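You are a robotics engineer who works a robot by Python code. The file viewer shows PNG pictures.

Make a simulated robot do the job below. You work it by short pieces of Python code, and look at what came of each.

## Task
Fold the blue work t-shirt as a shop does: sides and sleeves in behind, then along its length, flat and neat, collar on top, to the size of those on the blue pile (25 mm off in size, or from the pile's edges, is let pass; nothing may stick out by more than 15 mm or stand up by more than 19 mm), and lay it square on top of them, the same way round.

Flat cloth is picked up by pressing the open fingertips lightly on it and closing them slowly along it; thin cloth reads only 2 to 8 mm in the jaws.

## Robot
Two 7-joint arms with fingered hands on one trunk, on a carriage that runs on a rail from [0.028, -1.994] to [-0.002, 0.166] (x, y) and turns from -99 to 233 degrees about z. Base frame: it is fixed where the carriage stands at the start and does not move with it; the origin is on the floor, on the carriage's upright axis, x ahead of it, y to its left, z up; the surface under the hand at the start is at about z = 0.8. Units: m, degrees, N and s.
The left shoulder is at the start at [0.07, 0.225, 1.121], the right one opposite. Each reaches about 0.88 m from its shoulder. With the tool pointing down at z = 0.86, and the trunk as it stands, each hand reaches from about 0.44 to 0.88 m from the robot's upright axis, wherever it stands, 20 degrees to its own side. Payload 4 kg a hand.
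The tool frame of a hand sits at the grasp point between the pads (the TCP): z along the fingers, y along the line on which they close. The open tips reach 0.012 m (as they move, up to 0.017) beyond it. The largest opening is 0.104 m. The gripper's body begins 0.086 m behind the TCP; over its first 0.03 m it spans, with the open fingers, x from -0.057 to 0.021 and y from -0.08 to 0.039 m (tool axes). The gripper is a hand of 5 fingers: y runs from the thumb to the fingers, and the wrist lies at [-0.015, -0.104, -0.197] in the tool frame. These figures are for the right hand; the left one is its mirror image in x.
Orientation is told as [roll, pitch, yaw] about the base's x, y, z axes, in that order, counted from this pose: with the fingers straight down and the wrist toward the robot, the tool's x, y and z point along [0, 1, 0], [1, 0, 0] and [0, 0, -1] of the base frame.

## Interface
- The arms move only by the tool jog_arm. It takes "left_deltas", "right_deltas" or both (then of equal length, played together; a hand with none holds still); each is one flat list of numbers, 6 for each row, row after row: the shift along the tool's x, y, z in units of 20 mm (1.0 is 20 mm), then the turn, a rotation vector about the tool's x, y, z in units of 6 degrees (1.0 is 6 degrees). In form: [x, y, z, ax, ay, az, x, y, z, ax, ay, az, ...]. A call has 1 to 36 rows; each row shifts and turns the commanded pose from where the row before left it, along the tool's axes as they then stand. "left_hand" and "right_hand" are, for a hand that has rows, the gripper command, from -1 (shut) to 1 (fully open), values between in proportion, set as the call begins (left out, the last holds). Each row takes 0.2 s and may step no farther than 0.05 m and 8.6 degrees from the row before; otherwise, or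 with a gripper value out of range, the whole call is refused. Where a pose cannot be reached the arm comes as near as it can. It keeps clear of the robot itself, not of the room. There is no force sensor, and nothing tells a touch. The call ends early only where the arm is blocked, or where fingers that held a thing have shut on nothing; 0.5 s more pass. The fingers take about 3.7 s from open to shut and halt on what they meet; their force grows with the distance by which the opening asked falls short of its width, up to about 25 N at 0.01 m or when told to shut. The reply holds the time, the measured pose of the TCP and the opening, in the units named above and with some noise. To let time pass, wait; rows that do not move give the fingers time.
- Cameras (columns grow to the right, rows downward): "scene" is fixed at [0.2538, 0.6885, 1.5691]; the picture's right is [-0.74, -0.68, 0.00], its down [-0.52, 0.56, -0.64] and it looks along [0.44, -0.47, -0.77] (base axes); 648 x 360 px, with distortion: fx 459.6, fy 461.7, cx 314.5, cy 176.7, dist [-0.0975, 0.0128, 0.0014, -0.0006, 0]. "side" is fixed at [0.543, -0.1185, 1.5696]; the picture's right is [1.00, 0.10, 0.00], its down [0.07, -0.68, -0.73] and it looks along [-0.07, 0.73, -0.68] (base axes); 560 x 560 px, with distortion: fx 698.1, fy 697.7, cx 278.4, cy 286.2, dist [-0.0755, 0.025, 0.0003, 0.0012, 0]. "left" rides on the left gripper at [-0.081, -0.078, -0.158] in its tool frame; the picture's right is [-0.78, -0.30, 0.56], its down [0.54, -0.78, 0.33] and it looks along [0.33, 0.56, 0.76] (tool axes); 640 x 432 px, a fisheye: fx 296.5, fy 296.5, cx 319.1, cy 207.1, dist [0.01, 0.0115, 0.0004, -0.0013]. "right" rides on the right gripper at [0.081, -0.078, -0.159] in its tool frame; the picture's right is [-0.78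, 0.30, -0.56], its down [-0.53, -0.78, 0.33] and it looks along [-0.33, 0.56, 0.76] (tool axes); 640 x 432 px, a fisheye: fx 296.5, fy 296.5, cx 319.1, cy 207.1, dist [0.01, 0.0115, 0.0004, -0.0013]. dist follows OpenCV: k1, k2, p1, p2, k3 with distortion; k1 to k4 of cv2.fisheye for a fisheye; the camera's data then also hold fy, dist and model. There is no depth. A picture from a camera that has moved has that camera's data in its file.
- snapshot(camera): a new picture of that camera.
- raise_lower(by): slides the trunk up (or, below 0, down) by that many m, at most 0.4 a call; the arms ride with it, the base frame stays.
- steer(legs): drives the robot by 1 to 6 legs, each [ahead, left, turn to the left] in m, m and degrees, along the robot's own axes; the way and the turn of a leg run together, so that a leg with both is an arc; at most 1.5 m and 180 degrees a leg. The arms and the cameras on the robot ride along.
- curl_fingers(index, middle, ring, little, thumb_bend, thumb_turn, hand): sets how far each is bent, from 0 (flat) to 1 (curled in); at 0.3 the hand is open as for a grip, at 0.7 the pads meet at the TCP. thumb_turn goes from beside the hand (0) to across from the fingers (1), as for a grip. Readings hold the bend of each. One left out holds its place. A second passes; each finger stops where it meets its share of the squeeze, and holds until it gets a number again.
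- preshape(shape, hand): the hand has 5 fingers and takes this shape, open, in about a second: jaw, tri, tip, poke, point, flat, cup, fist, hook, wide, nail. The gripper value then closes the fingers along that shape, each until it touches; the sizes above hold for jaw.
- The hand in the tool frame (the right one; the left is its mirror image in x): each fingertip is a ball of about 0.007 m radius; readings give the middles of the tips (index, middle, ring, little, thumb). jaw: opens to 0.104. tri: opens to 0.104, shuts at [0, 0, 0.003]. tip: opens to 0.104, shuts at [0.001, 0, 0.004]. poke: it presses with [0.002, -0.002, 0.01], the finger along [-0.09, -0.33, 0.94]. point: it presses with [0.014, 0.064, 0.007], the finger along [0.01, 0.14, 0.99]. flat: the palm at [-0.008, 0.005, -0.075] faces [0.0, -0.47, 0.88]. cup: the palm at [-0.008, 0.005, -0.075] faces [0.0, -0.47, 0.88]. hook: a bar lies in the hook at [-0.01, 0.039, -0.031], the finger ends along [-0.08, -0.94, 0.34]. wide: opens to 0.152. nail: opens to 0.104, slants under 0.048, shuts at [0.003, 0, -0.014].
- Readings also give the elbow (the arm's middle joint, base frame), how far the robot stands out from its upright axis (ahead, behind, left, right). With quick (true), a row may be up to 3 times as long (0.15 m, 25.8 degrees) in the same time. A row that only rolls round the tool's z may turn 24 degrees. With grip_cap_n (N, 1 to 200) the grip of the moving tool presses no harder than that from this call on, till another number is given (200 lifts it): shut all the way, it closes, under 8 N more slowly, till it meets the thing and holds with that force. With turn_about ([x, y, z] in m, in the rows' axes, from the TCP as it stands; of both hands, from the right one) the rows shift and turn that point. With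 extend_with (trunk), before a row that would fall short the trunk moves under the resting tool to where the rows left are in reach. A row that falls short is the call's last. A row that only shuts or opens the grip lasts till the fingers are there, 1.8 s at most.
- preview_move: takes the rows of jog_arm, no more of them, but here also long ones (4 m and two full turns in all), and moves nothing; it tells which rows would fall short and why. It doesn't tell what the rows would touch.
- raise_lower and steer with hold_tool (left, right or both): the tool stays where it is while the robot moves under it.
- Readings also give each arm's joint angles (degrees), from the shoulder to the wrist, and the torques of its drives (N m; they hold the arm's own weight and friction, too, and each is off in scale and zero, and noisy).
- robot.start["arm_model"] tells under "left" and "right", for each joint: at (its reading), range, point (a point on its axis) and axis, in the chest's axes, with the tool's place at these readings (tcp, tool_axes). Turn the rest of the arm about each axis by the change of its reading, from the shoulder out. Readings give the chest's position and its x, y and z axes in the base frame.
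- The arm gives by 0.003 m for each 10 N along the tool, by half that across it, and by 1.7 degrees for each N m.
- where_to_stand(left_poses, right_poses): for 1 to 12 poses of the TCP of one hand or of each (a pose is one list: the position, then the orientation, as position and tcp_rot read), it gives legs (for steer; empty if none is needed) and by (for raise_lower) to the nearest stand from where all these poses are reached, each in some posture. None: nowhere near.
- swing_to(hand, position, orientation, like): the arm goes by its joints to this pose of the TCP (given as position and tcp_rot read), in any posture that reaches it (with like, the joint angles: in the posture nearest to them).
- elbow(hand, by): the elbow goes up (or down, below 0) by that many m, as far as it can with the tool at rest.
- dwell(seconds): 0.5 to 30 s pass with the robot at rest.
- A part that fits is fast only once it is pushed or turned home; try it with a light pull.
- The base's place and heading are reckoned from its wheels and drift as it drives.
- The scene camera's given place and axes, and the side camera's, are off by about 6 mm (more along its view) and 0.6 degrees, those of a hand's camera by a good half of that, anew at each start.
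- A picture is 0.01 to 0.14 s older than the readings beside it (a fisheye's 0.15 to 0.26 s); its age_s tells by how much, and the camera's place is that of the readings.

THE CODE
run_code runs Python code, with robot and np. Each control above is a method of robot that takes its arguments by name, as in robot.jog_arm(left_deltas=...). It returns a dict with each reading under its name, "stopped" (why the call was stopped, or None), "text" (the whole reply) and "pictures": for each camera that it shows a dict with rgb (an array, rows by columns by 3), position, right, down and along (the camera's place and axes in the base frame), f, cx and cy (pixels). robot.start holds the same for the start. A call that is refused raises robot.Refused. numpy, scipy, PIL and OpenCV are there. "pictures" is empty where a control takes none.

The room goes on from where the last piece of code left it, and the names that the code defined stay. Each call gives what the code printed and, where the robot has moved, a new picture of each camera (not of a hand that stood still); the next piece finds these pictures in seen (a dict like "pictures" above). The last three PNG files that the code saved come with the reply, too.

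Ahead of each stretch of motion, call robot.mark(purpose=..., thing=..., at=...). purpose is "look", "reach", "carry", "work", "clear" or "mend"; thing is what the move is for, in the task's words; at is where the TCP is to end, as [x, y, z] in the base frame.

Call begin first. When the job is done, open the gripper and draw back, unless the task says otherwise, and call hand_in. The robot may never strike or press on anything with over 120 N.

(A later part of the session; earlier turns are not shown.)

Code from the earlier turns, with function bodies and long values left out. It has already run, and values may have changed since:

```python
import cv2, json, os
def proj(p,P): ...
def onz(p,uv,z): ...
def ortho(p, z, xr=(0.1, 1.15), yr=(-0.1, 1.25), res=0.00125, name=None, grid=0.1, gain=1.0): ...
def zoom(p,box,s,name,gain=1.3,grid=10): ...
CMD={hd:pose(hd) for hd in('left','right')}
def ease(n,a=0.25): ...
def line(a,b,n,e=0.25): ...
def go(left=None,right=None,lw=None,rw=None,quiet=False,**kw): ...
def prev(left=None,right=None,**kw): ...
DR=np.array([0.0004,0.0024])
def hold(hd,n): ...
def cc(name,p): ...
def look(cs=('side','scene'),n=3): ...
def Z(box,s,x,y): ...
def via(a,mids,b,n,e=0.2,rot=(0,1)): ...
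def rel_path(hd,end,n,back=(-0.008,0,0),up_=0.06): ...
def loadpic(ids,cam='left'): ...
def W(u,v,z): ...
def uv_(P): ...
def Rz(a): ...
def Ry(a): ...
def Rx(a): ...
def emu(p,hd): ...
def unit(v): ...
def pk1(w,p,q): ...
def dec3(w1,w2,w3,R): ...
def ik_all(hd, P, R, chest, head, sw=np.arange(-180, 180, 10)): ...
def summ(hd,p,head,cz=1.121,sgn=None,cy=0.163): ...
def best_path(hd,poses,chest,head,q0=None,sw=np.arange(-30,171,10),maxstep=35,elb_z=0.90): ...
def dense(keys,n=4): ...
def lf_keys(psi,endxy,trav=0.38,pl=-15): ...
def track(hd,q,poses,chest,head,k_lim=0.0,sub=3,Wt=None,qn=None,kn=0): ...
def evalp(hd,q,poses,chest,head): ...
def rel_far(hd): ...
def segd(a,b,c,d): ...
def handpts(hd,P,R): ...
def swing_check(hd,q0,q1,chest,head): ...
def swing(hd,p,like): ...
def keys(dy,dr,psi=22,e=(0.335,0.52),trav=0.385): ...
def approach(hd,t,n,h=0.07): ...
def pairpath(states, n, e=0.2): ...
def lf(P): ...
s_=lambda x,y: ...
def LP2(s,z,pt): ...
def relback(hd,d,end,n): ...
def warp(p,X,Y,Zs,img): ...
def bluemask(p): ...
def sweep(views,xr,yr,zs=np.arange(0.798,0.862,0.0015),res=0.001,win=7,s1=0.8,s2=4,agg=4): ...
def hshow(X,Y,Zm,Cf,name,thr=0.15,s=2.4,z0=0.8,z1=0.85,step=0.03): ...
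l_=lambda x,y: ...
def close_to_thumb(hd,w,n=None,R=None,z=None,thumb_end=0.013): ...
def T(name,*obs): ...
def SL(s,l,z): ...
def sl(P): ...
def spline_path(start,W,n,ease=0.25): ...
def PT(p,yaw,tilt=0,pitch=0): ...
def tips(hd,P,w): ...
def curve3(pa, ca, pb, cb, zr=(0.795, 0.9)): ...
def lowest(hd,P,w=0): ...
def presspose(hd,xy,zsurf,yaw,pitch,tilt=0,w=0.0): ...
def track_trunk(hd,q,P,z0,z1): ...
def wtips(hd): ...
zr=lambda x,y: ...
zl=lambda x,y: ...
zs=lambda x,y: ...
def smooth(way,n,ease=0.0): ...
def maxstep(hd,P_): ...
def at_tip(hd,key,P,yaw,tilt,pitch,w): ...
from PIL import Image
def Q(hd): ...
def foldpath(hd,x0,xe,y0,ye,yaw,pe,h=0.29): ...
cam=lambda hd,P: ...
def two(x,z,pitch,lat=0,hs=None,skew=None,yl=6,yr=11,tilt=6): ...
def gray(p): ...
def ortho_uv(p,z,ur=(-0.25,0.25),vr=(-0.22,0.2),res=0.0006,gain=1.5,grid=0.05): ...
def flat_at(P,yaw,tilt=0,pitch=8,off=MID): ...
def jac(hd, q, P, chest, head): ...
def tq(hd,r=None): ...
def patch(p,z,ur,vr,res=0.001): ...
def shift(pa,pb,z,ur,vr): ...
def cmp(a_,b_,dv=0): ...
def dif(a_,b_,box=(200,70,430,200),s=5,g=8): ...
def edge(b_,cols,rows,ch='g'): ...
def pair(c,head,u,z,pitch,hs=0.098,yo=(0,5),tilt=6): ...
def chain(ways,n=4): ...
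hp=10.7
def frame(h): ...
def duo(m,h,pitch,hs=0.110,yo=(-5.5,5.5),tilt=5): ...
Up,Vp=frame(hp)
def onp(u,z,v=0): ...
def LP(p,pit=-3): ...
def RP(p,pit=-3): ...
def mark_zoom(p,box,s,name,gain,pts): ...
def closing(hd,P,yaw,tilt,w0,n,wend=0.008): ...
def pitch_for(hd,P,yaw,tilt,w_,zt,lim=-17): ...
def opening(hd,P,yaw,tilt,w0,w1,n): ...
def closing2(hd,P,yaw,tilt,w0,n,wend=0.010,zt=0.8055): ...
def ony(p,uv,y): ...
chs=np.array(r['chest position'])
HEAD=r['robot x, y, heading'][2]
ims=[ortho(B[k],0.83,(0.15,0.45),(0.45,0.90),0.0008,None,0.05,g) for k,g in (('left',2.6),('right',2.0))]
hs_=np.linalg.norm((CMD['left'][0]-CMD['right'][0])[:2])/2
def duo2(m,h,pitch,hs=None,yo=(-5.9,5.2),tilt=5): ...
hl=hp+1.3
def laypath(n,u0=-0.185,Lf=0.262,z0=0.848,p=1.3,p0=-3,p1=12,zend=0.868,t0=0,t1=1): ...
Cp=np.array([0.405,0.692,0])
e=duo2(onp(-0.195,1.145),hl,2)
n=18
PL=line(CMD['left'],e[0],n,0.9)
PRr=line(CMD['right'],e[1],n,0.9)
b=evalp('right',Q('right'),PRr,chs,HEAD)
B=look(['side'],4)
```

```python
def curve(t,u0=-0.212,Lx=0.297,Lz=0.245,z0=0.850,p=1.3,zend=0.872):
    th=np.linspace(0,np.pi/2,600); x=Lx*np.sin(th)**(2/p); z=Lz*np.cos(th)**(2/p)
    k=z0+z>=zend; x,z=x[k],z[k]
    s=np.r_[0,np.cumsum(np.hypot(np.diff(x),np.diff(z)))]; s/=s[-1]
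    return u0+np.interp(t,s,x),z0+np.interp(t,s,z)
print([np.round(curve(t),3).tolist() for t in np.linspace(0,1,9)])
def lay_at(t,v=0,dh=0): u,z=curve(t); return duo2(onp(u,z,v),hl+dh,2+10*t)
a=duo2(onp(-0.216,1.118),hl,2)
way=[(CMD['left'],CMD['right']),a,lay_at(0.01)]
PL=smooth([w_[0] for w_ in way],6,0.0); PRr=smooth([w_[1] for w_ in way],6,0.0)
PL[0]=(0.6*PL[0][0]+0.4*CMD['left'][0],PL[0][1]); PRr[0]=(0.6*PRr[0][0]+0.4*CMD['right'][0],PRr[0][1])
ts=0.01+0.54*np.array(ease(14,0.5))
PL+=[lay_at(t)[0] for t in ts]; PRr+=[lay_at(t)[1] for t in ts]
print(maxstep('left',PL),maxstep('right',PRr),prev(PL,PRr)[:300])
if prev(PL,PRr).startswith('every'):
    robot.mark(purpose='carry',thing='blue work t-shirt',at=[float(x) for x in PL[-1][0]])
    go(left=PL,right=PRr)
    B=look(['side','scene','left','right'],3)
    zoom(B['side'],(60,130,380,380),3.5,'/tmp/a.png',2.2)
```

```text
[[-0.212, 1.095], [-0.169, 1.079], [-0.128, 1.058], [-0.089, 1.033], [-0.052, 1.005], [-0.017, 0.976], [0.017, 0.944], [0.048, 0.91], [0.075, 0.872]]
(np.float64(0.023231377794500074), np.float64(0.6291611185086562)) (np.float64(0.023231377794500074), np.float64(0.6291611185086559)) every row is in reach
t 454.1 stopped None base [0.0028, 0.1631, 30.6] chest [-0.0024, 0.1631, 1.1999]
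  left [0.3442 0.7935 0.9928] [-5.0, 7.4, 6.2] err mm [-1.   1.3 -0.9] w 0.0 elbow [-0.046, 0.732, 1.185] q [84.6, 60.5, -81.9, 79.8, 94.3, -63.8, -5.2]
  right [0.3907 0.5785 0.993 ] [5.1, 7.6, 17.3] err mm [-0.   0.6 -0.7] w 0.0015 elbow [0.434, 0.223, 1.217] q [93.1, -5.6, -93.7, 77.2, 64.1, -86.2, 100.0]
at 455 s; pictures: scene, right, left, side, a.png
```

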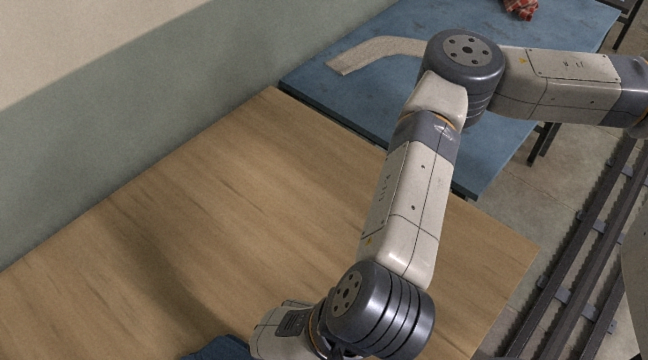

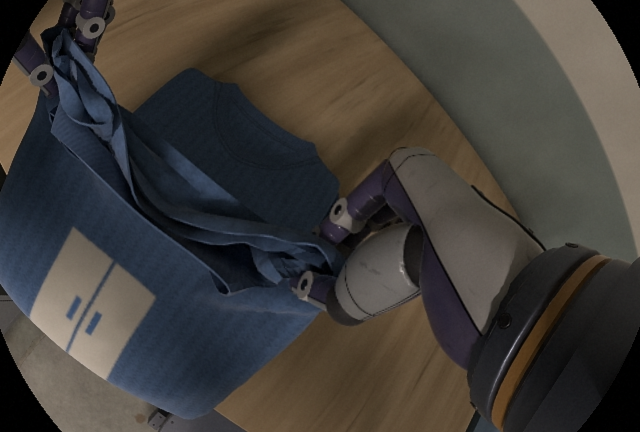

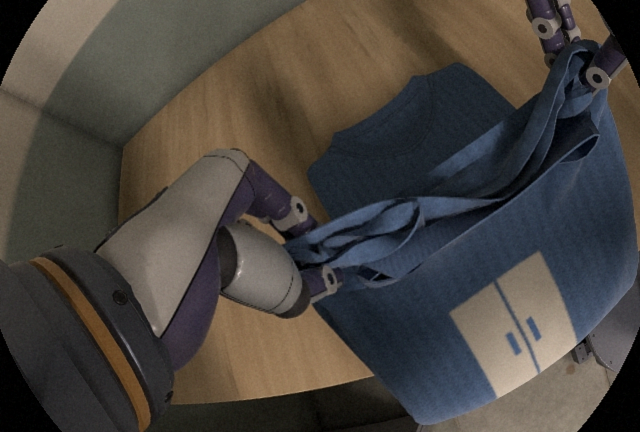

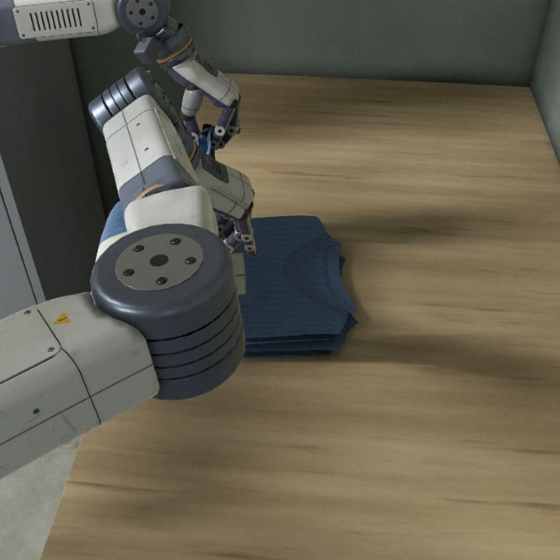

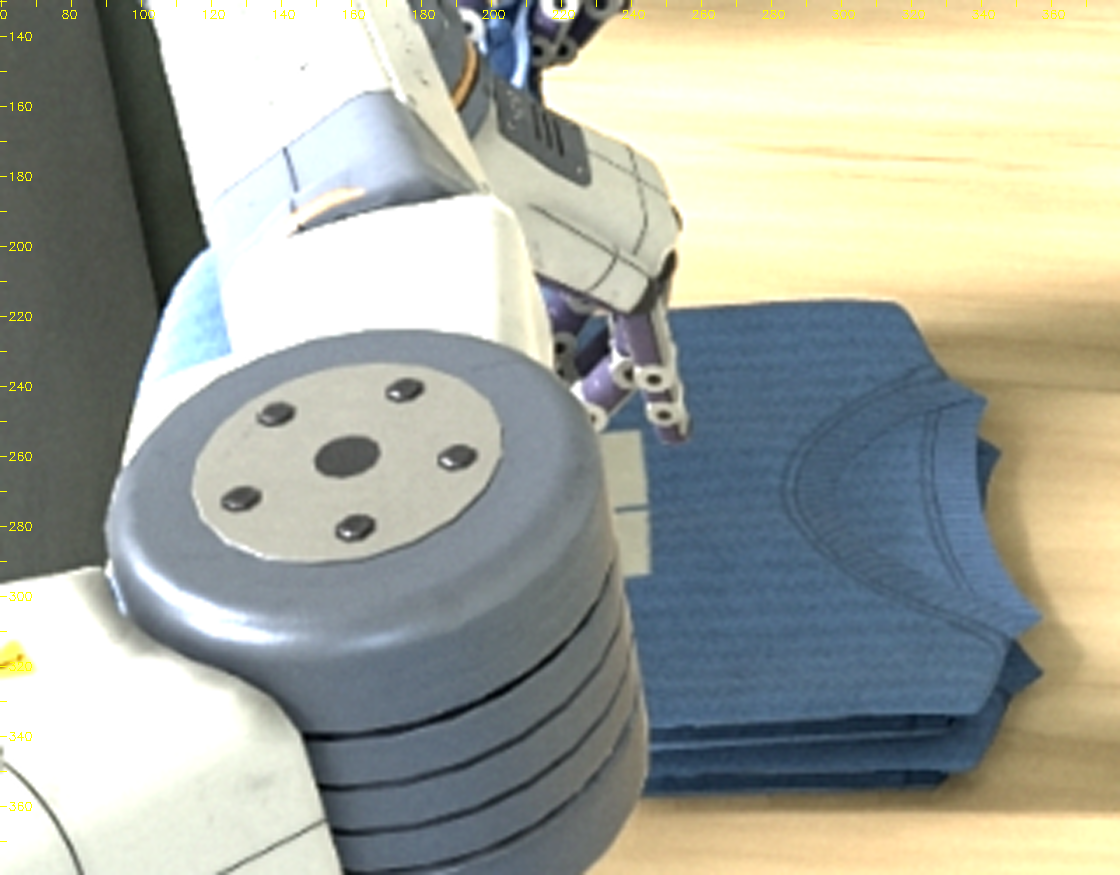

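```python
def puv(P): d=np.array(P,float).reshape(-1,3)-Cp; return np.c_[d@Up,d@Vp,np.array(P,float).reshape(-1,3)[:,2]].round(3)
def ortho_p(p,z,ur=(-0.26,0.24),vr=(-0.2,0.2),res=0.0007,gain=2.0,grid=0.05,C=None,h=None):
    C=Cp if C is None else C; e_,l_=frame(hp if h is None else h)
    us=np.arange(ur[1],ur[0],-res); vs=np.arange(vr[1],vr[0],-res)
    Uu,Vv=np.meshgrid(us,vs,indexing='ij')
    Pw=(C+[0,0,z])[None]+Uu.ravel()[:,None]*e_[None]+Vv.ravel()[:,None]*l_[None]
    uv=proj(p,Pw).astype(np.float32)
    im=cv2.remap(p['rgb'],uv[:,0].reshape(Uu.shape),uv[:,1].reshape(Uu.shape),cv2.INTER_CUBIC)
    im=np.clip(im.astype(float)*gain,0,255).astype(np.uint8); ov=im.copy()
    rr=lambda u:int(round((ur[1]-u)/res)); cc_=lambda v:int(round((vr[1]-v)/res))
    for u in np.arange(np.ceil(ur[0]/grid)*grid,ur[1],grid): cv2.line(ov,(0,rr(u)),(im.shape[1],rr(u)),(255,255,0),1)
    for v in np.arange(np.ceil(vr[0]/grid)*grid,vr[1],grid): cv2.line(ov,(cc_(v),0),(cc_(v),im.shape[0]),(255,255,0),1)
    im=cv2.addWeighted(ov,0.25,im,0.75,0)
    cv2.rectangle(im,(cc_(0.14),rr(0.1775)),(cc_(-0.14),rr(-0.1775)),(255,0,0),1)
    for u in np.arange(np.ceil(ur[0]/grid)*grid,ur[1],grid): cv2.putText(im,f'{u:.2f}',(2,rr(u)-2),0,0.4,(255,255,255),1)
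    for v in np.arange(np.ceil(vr[0]/grid)*grid,vr[1],grid): cv2.putText(im,f'{v:.2f}',(cc_(v)+2,12),0,0.4,(255,255,255),1)
    return im
Image.fromarray(np.hstack([ortho_p(B[k],0.85,gain=g) for k,g in (('left',2.6),('right',2.0))])).save('/tmp/a.png')
for nm,a_,b_ in (('print top L',(449,314),(74,227)),('print top R',(538,252),(156,297)),('print mid',(496,280),(114,261))):
    r_=T(nm,('left',a_),('right',b_)); print(puv(r_[0]))
print(puv(onz(B['side'],(96,252),0.85)),puv(onz(B['side'],(108,212),0.85)))
```

```text
print top L (array([0.28012095, 0.73784697, 0.88556734]), [0.0016, 0.0016])
[[-0.114  0.068  0.886]]
print top R (array([0.29747663, 0.63861718, 0.8806148 ]), [0.001, 0.001])
[[-0.116 -0.032  0.881]]
print mid (array([0.2913221 , 0.68731627, 0.88895952]), [0.0009, 0.0009])
[[-0.113  0.017  0.889]]
[[-0.226  0.045  0.85 ]] [[-0.217  0.15   0.85 ]]
at 455 s; pictures: a.png
```

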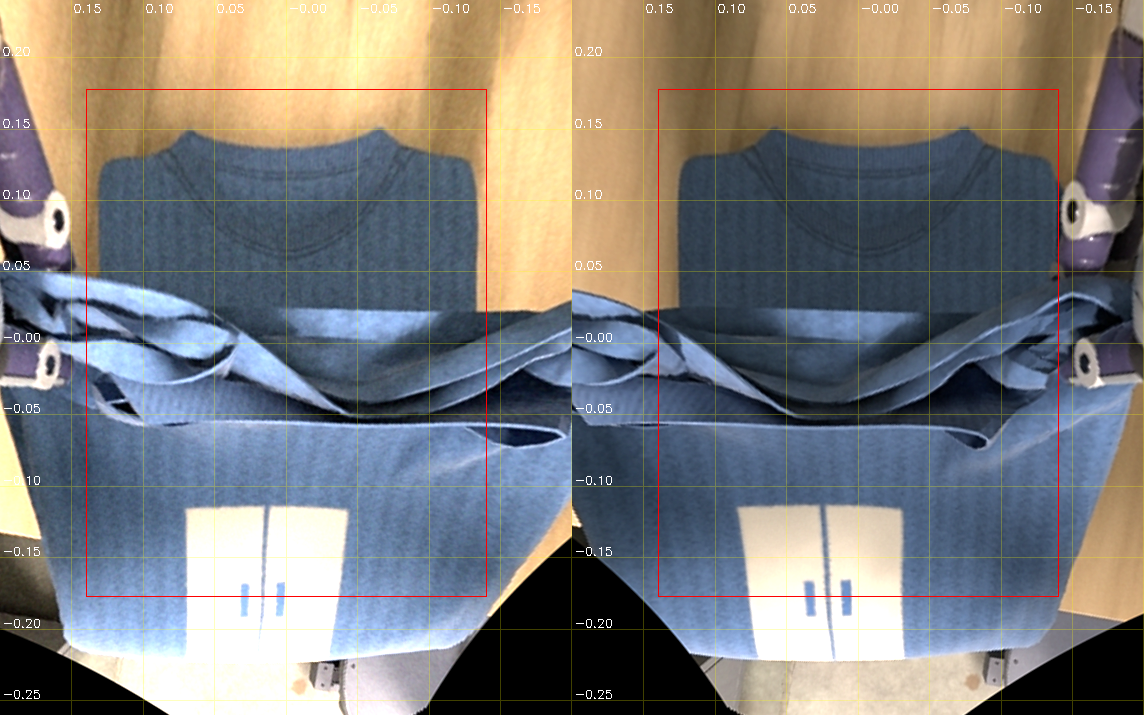

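```python
ts=0.55-0.37*np.array(ease(12,0.7))
pp=[lay_at(t,v=-0.019*min(1,max(0,(0.55-t)/0.37-0.3)/0.7)) for t in ts]
PL=[x[0] for x in pp]; PRr=[x[1] for x in pp]
print(maxstep('left',PL),maxstep('right',PRr),prev(PL,PRr)[:300])
if prev(PL,PRr).startswith('every'):
    robot.mark(purpose='mend',thing='blue work t-shirt',at=[float(x) for x in PL[-1][0]])
    go(left=PL,right=PRr)
    B=look(['side','left','right'],3)
    Image.fromarray(np.hstack([ortho_p(B[k],0.845,gain=g) for k,g in (('left',2.6),('right',2.0))])).save('/tmp/a.png')
    zoom(B['side'],(60,130,380,380),3.5,'/tmp/b.png',2.2)
```

```text
(np.float64(0.018848186455309973), np.float64(0.5006570192947454)) (np.float64(0.018848186455309973), np.float64(0.5006570192947463)) every row is in reach
t 457.4 stopped None base [0.0028, 0.1631, 30.6] chest [-0.0028, 0.1631, 1.199]
  left [0.2361 0.7533 1.0701] [-5.1, 4.1, 6.3] err mm [-1.7  0.8 -0.2] w 0.0 elbow [-0.164, 0.716, 1.202] q [88.6, 80.6, -75.9, 103.8, 97.8, -69.6, 0.5]
  right [0.2827 0.5387 1.0701] [4.7, 3.8, 17.2] err mm [-0.7  0.5 -0.2] w 0.0015 elbow [0.409, 0.235, 1.284] q [104.8, -9.5, -89.8, 93.2, 72.7, -97.9, 116.4]
at 458 s; pictures: scene, right, left, side, a.png, b.png
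```

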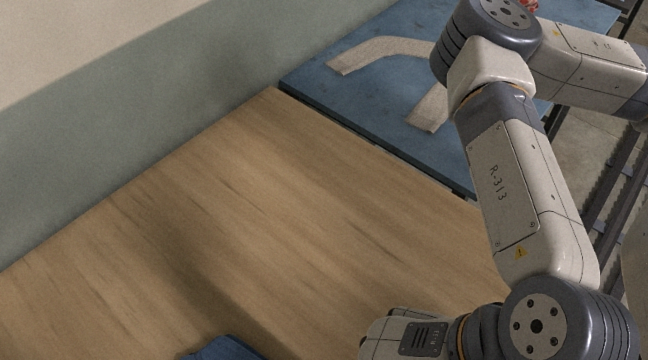

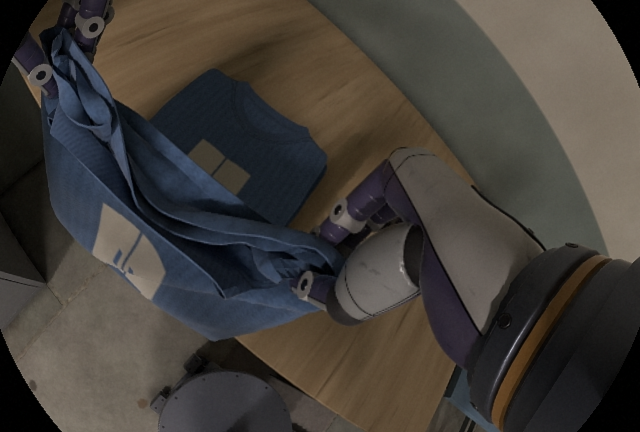

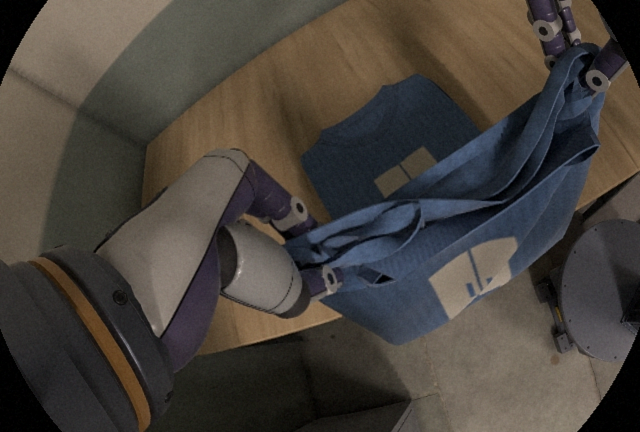

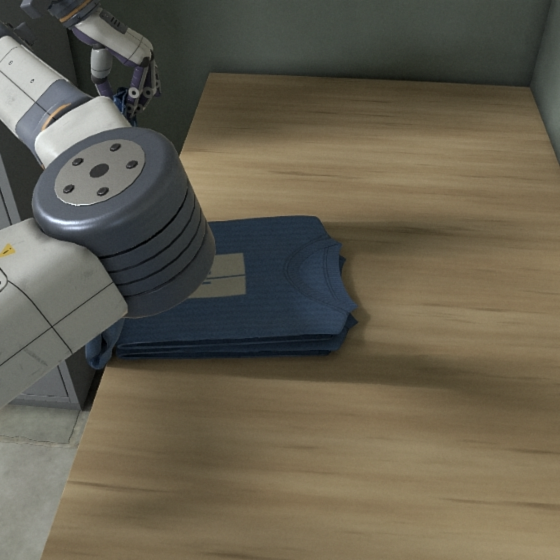

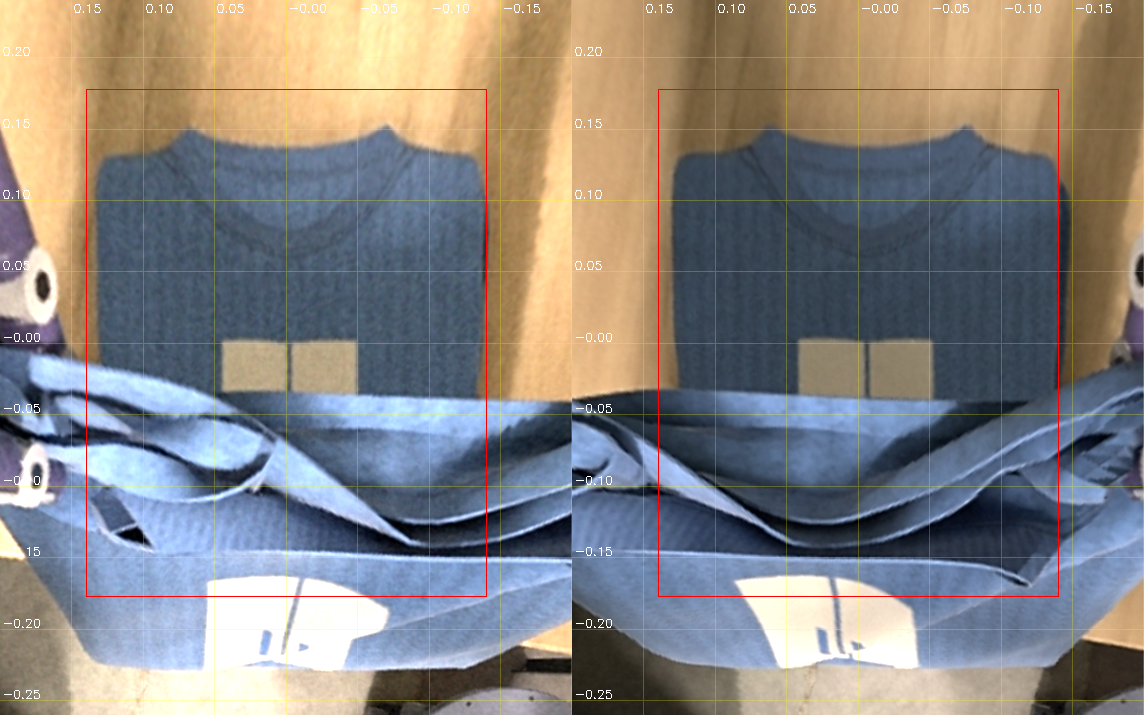

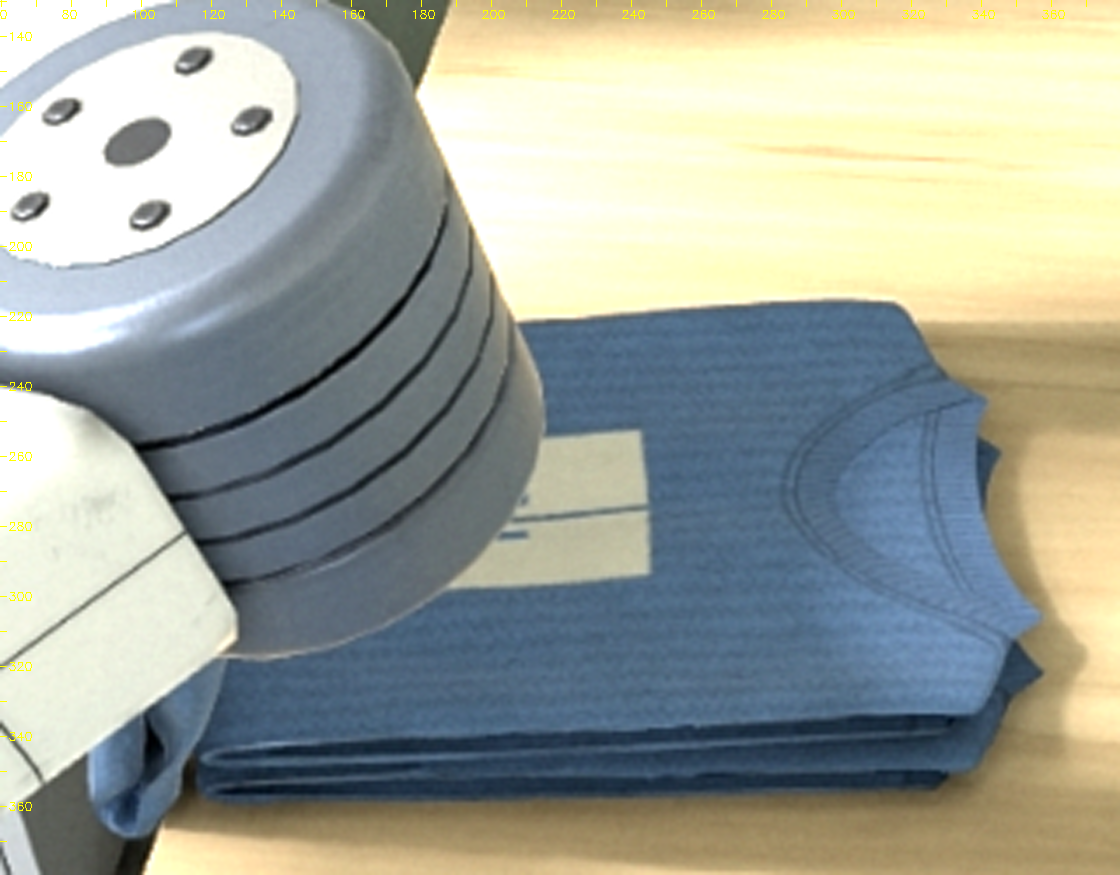

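```python
def lay2(f):
    t=0.18+0.82*f; u,z=curve(t); u-=0.022*f**1.5
    return duo2(onp(u,z+0.004*f,-0.019+0.016*f),hl+1.5*f,2+10*t)
pp=[lay2(f) for f in ease(22,0.7)]
PL=[x[0] for x in pp]; PRr=[x[1] for x in pp]
print(maxstep('left',PL),maxstep('right',PRr),prev(PL,PRr)[:300],puv([PL[-1][0],PRr[-1][0]]))
if prev(PL,PRr).startswith('every'):
    robot.mark(purpose='carry',thing='blue work t-shirt',at=[float(x) for x in PL[-1][0]])
    go(left=PL,right=PRr)
    B=look(['side','scene','left','right'],4)
    Image.fromarray(np.hstack([ortho_p(B[k],0.855,gain=g) for k,g in (('left',2.6),('right',2.0))])).save('/tmp/a.png')
    zoom(B['side'],(60,130,380,380),3.5,'/tmp/b.png',2.2)
```

```text
(np.float64(0.021505552296621582), np.float64(0.6367454908618349)) (np.float64(0.021831035358679345), np.float64(0.636745490861834)) every row is in reach [[ 0.047  0.106  0.876]
 [ 0.058 -0.112  0.876]]
t 462.8 stopped None base [0.0027, 0.1631, 30.6] chest [-0.0028, 0.1628, 1.2003]
  left [0.4309 0.8059 0.8759] [-4.9, 12.0, 7.8] err mm [-1.   0.5 -0.4] w 0.0 elbow [0.077, 0.699, 1.139] q [77.1, 38.1, -84.8, 48.2, 95.3, -57.9, -14.8]
  right [0.4822 0.5923 0.8766] [4.8, 11.6, 18.6] err mm [-0.8 -0.   0.3] w 0.0015 elbow [0.425, 0.226, 1.137] q [79.4, -6.7, -93.9, 53.8, 58.6, -71.8, 81.3]
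at 468 s; pictures: scene, right, left, side, a.png, b.png
```

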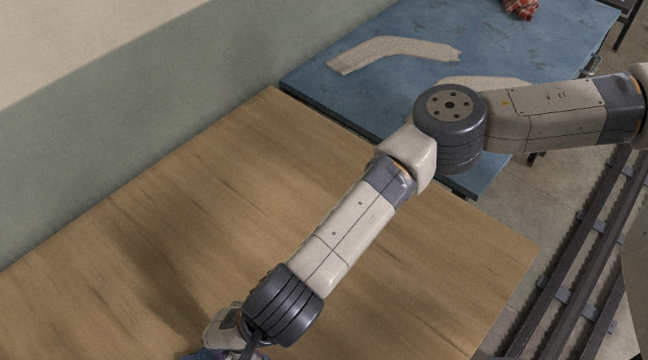

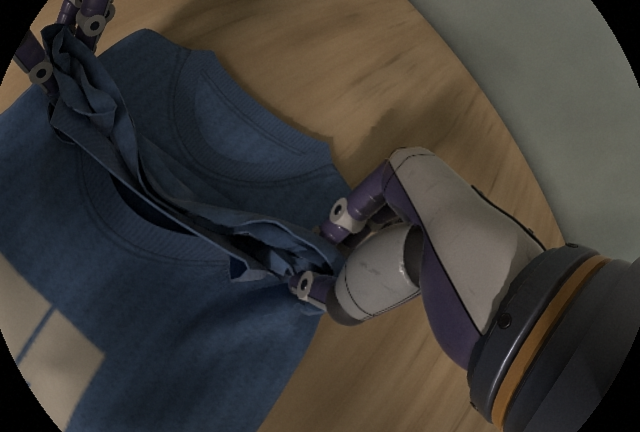

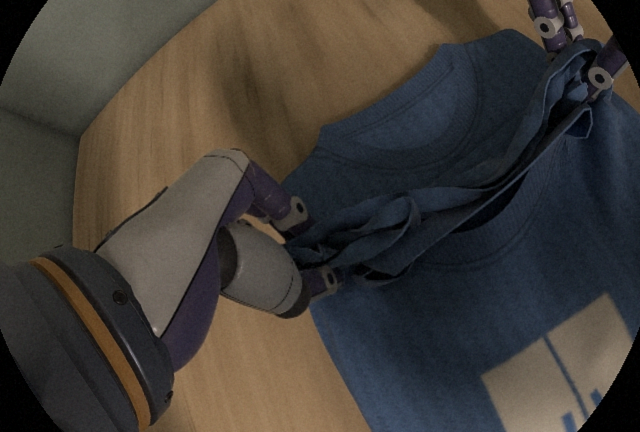

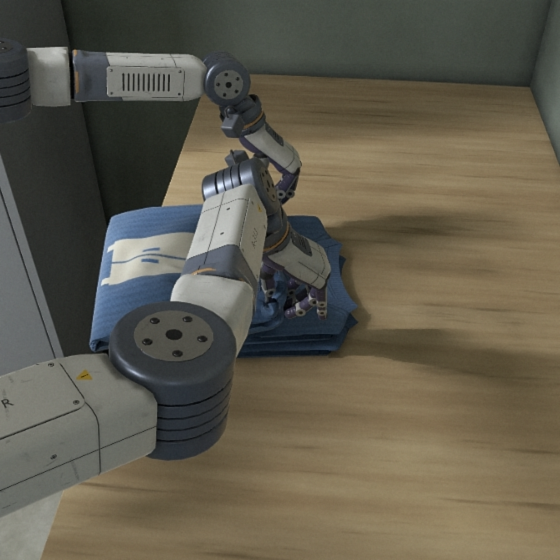

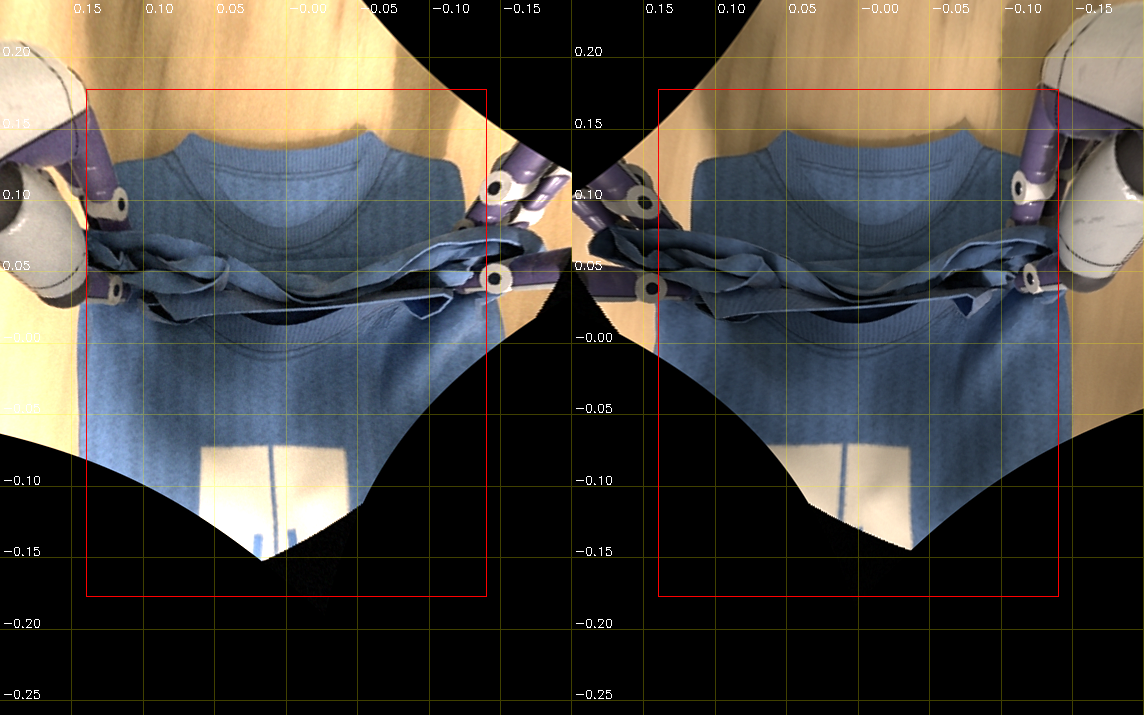

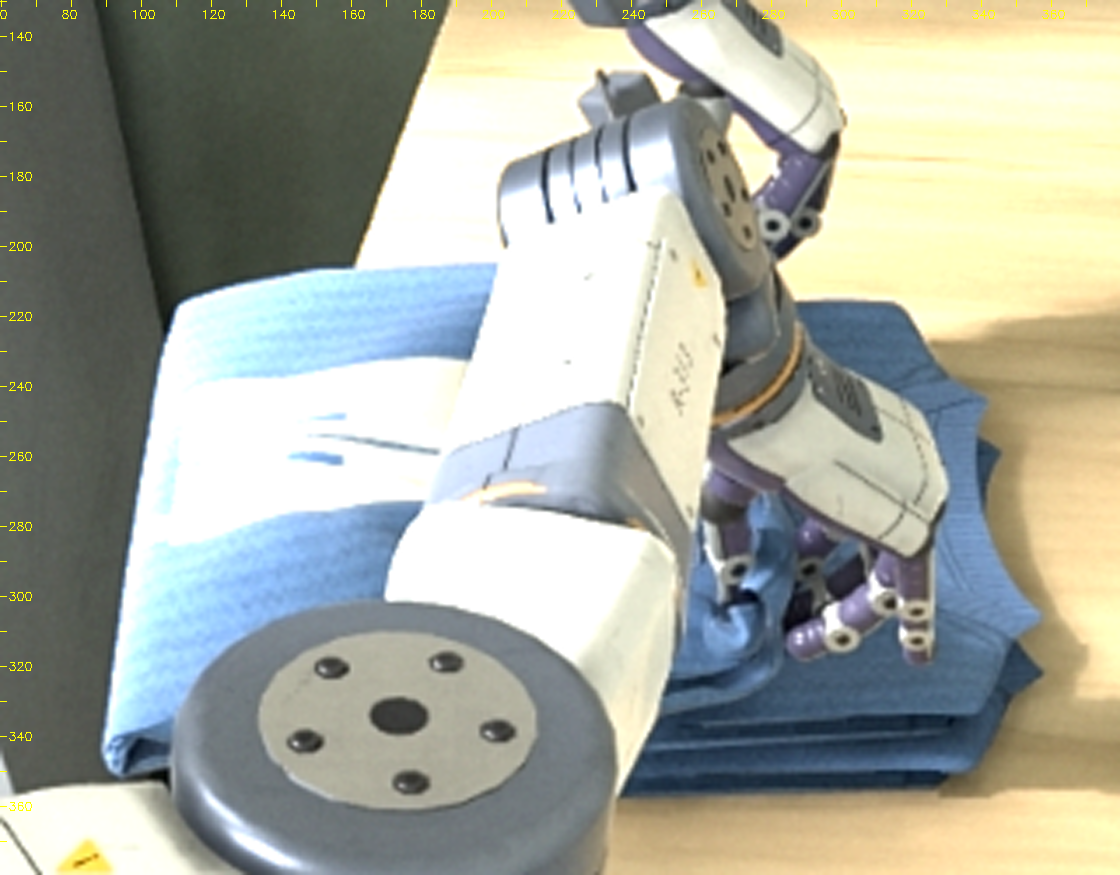

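```python
tl,tr=wtips('left')[4],wtips('right')[4]; print(puv([tl,tr]))
yl,yr=7.7,18.7
TL=tl+0.014*Up; TL[2]=0.860; TR=tr+0.014*Up; TR[2]=0.860
def TP(hd,P,pit,w_): return at_tip(hd,'thumb',P,yl if hd=='left' else yr,-5 if hd=='left' else 5,pit,w_)
dl=PT(CMD['left'][0]+TL-tl,yl,-5,12); dr=PT(CMD['right'][0]+TR-tr,yr,5,12)
PL=line(CMD['left'],dl,4,0.6); PRr=line(CMD['right'],dr,4,0.6)
print(prev(PL,PRr)[:200])
robot.mark(purpose='carry',thing='blue work t-shirt',at=[float(x) for x in dl[0]])
go(left=PL,right=PRr,quiet=True)
w1=0.05; n=10
PL=[];PRr=[]
for i in range(n):
    f=min(1,(i+1)*0.0056/w1)
    for hd,lst,P,a_,w0 in (('left',PL,TL,dl,0.002),('right',PRr,TR,dr,0.003)):
        b_=TP(hd,P,12-10*f,w0+(w1-w0)*f); b0=TP(hd,P,12,w0)
        lst.append((b_[0]+(1-f)*(a_[0]-b0[0]),b_[1]))
print(maxstep('left',PL),maxstep('right',PRr),prev(PL,PRr)[:200])
robot.mark(purpose='clear',thing='blue work t-shirt',at=[float(x) for x in PL[-1][0]])
go(left=PL,right=PRr,lw=w1,rw=w1)
print(puv(wtips('left')),puv(wtips('right')))
B=look(['side','scene','left','right'],4)
zoom(B['left'],(240,0,640,400),2.7,'/tmp/b.png',2.8)
zoom(B['right'],(0,0,400,400),2.7,'/tmp/c.png',2.4)
```

```text
[[ 0.03   0.105  0.876]
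 [ 0.036 -0.113  0.879]]
every row is in reach
(np.float64(0.0019965199048603633), np.float64(1.1200000000000019)) (np.float64(0.0015972132151805942), np.float64(1.1200000000000019)) every row is in reach
t 472.1 stopped None base [0.0027, 0.1631, 30.6] chest [-0.0028, 0.1629, 1.1998]
  left [0.4613 0.8099 0.8619] [-4.9, 2.1, 7.9] err mm [-1.2  1.5  0.1] w 0.0332 elbow [0.075, 0.695, 1.119] q [72.7, 37.7, -80.4, 47.6, 96.3, -47.6, -18.9]
  right [0.5062 0.601  0.8621] [5.0, 2.2, 18.7] err mm [-1.4  0.2  0.3] w 0.0505 elbow [0.421, 0.224, 1.119] q [76.2, -6.9, -93.9, 53.9, 45.5, -69.0, 85.5]
[[0.1   0.099 0.858]
 [0.102 0.115 0.856]
 [0.097 0.131 0.858]
 [0.099 0.148 0.87 ]
 [0.053 0.106 0.86 ]] [[ 0.114 -0.098  0.857]
 [ 0.116 -0.114  0.856]
 [ 0.118 -0.13   0.859]
 [ 0.122 -0.146  0.869]
 [ 0.049 -0.112  0.861]]
at 472 s; pictures: scene, right, left, side, b.png, c.png
```

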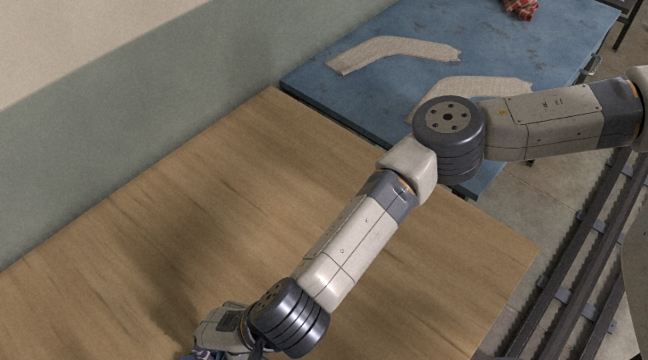

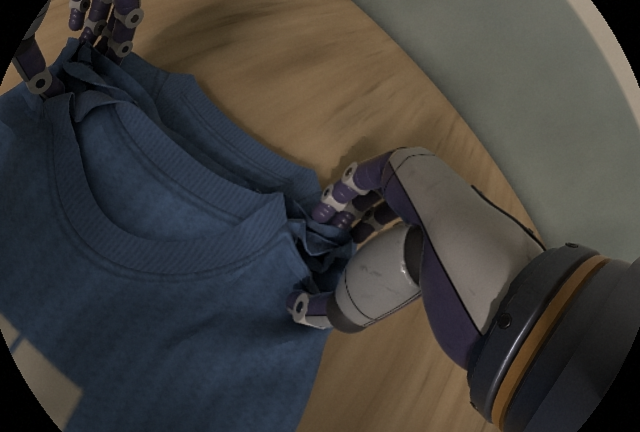

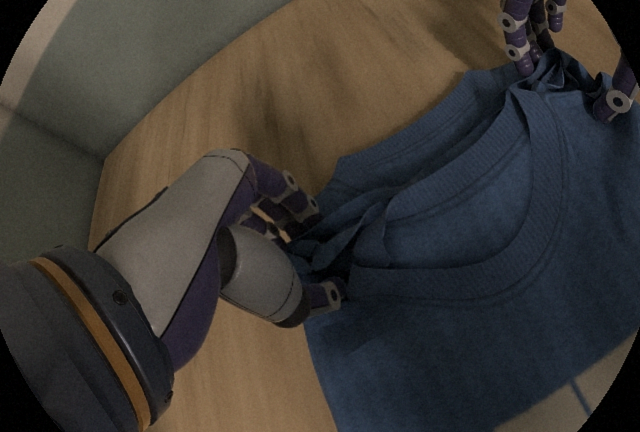

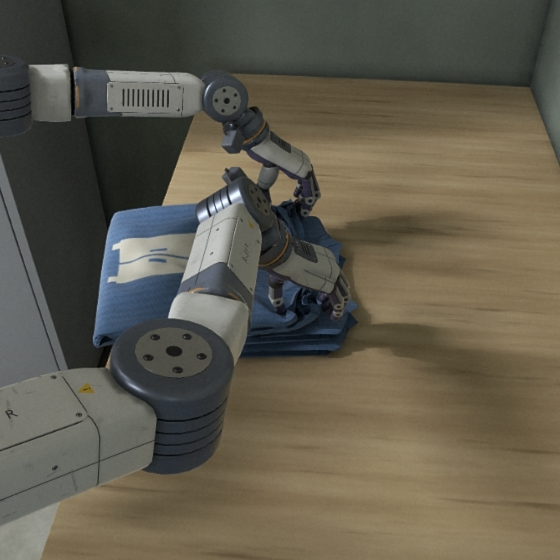

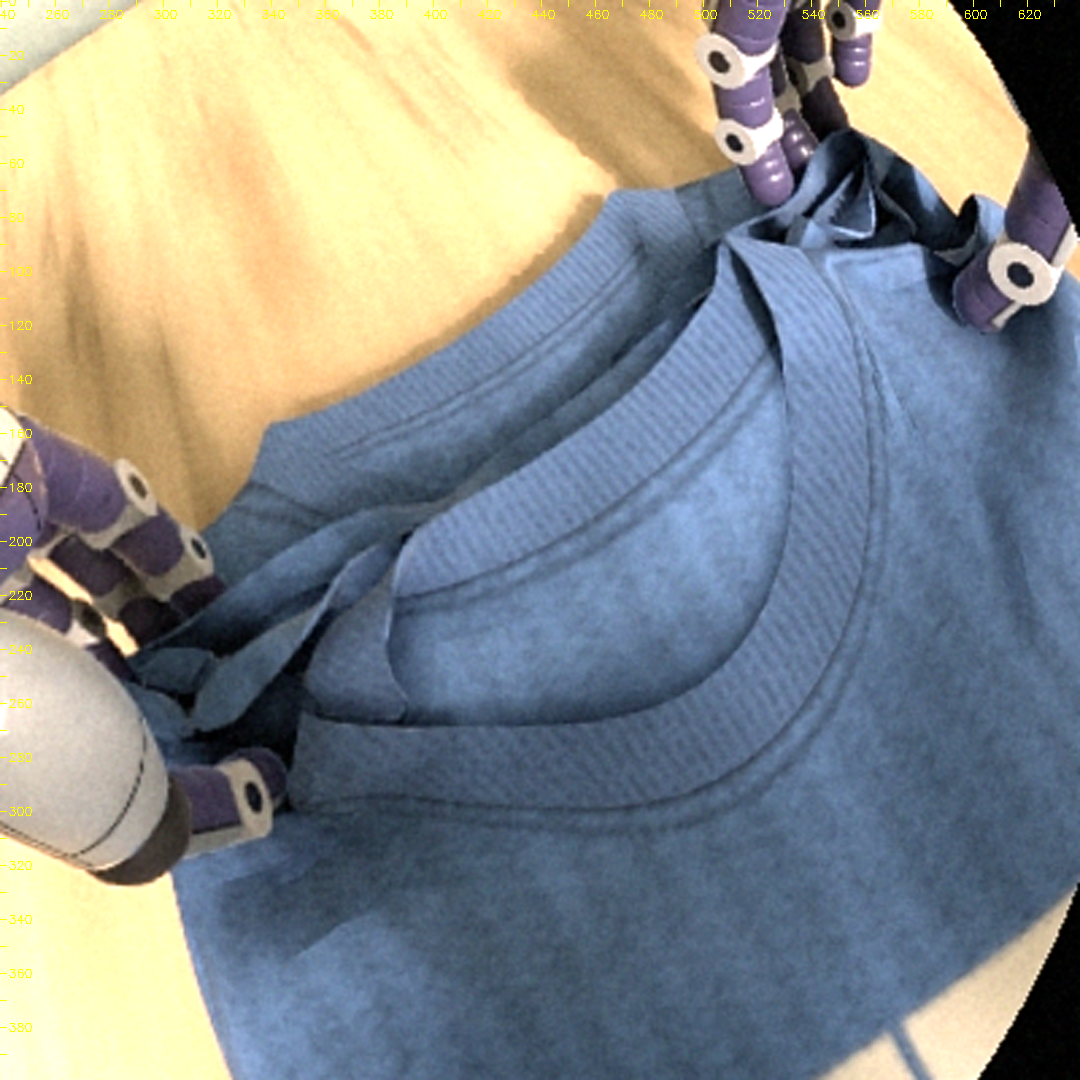

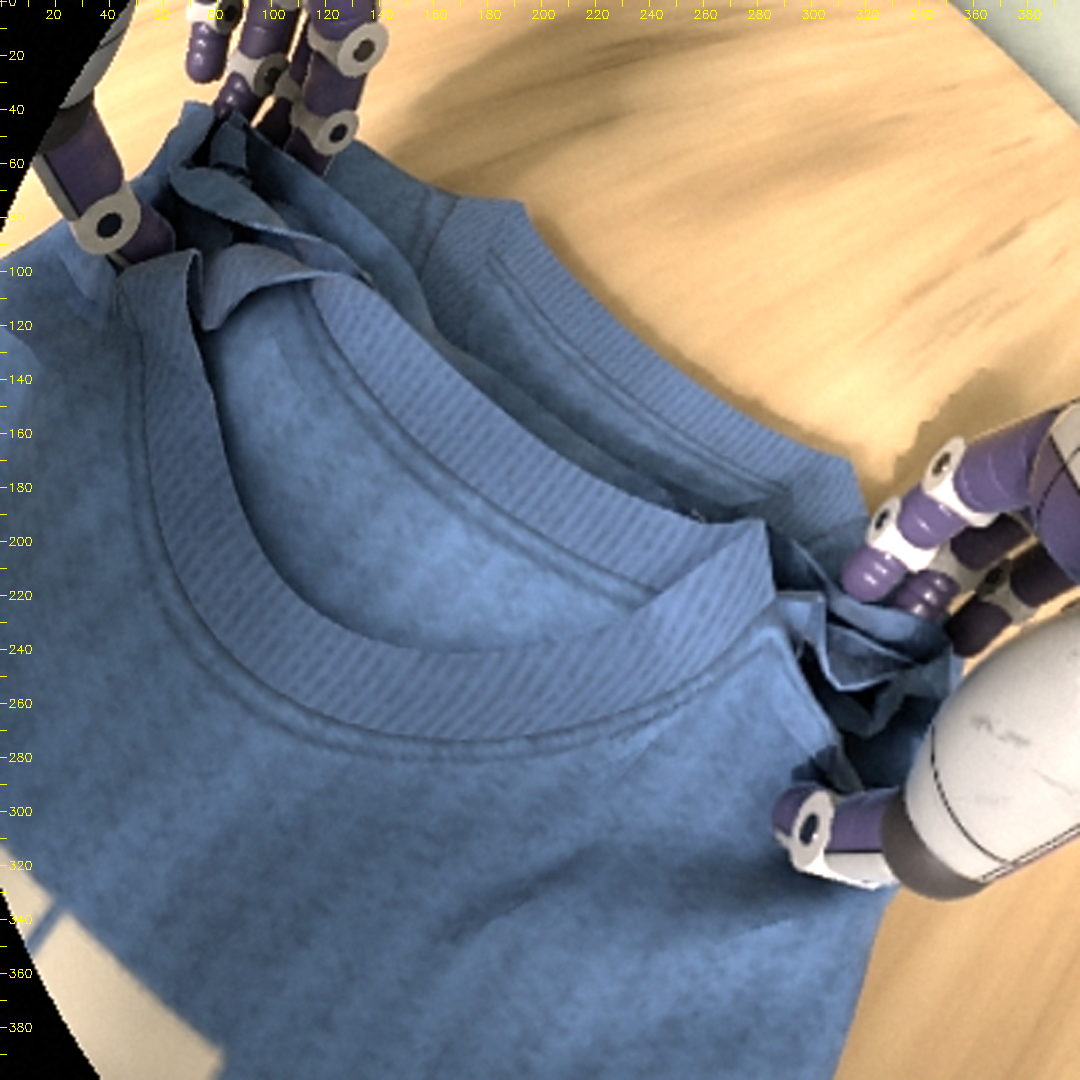

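```python
Bs0=look(['side'],4)
w1=0.05
TL=np.array(tips('left',CMD['left'],w1)['thumb']); TR=np.array(tips('right',CMD['right'],w1)['thumb']); print(puv([TL,TR]))
TL2=TL+0.032*Up; TR2=TR+0.030*Up; TL2[2]=TR2[2]=0.8575
PL=line(CMD['left'],TP('left',TL2,-7,w1),7,0.5); PRr=line(CMD['right'],TP('right',TR2,-7,w1),7,0.5)
print(maxstep('left',PL),prev(PL,PRr)[:200])
robot.mark(purpose='work',thing='blue work t-shirt',at=[float(x) for x in PL[-1][0]])
go(left=PL,right=PRr,lw=w1,rw=w1)
print(puv(wtips('left')),puv(wtips('right')))
B=look(['side','left','right'],4)
Image.fromarray(np.hstack([ortho_p(b_['side'],0.86,ur=(-0.26,0.0),gain=1.3) for b_ in (Bs0,B)])).save('/tmp/a.png')
zoom(B['left'],(240,0,640,400),2.7,'/tmp/b.png',2.8)
zoom(B['right'],(0,0,400,400),2.7,'/tmp/c.png',2.4)
```

```text
[[ 0.044  0.105  0.86 ]
 [ 0.05  -0.113  0.86 ]]
(np.float64(0.00730838187704825), np.float64(2.097203728362185)) every row is in reach
t 474.2 stopped None base [0.0027, 0.1631, 30.6] chest [-0.0028, 0.1628, 1.1993]
  left [0.4921 0.8149 0.8646] [-5.0, -7.0, 7.8] err mm [-1.   0.7  0. ] w 0.0529 elbow [0.08, 0.689, 1.105] q [69.7, 36.0, -75.4, 44.9, 99.4, -40.1, -25.9]
  right [0.5356 0.6065 0.8651] [5.0, -7.0, 18.8] err mm [-0.8  0.3  0.5] w 0.0505 elbow [0.421, 0.221, 1.109] q [74.6, -6.4, -94.0, 53.9, 34.1, -67.3, 88.9]
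[[0.14  0.097 0.866]
 [0.141 0.114 0.864]
 [0.143 0.13  0.865]
 [0.143 0.147 0.877]
 [0.073 0.106 0.857]] [[ 0.144 -0.098  0.865]
 [ 0.147 -0.114  0.864]
 [ 0.148 -0.13   0.867]
 [ 0.151 -0.147  0.878]
 [ 0.079 -0.112  0.858]]
at 475 s; pictures: scene, right, left, side, a.png, b.png, c.png
```

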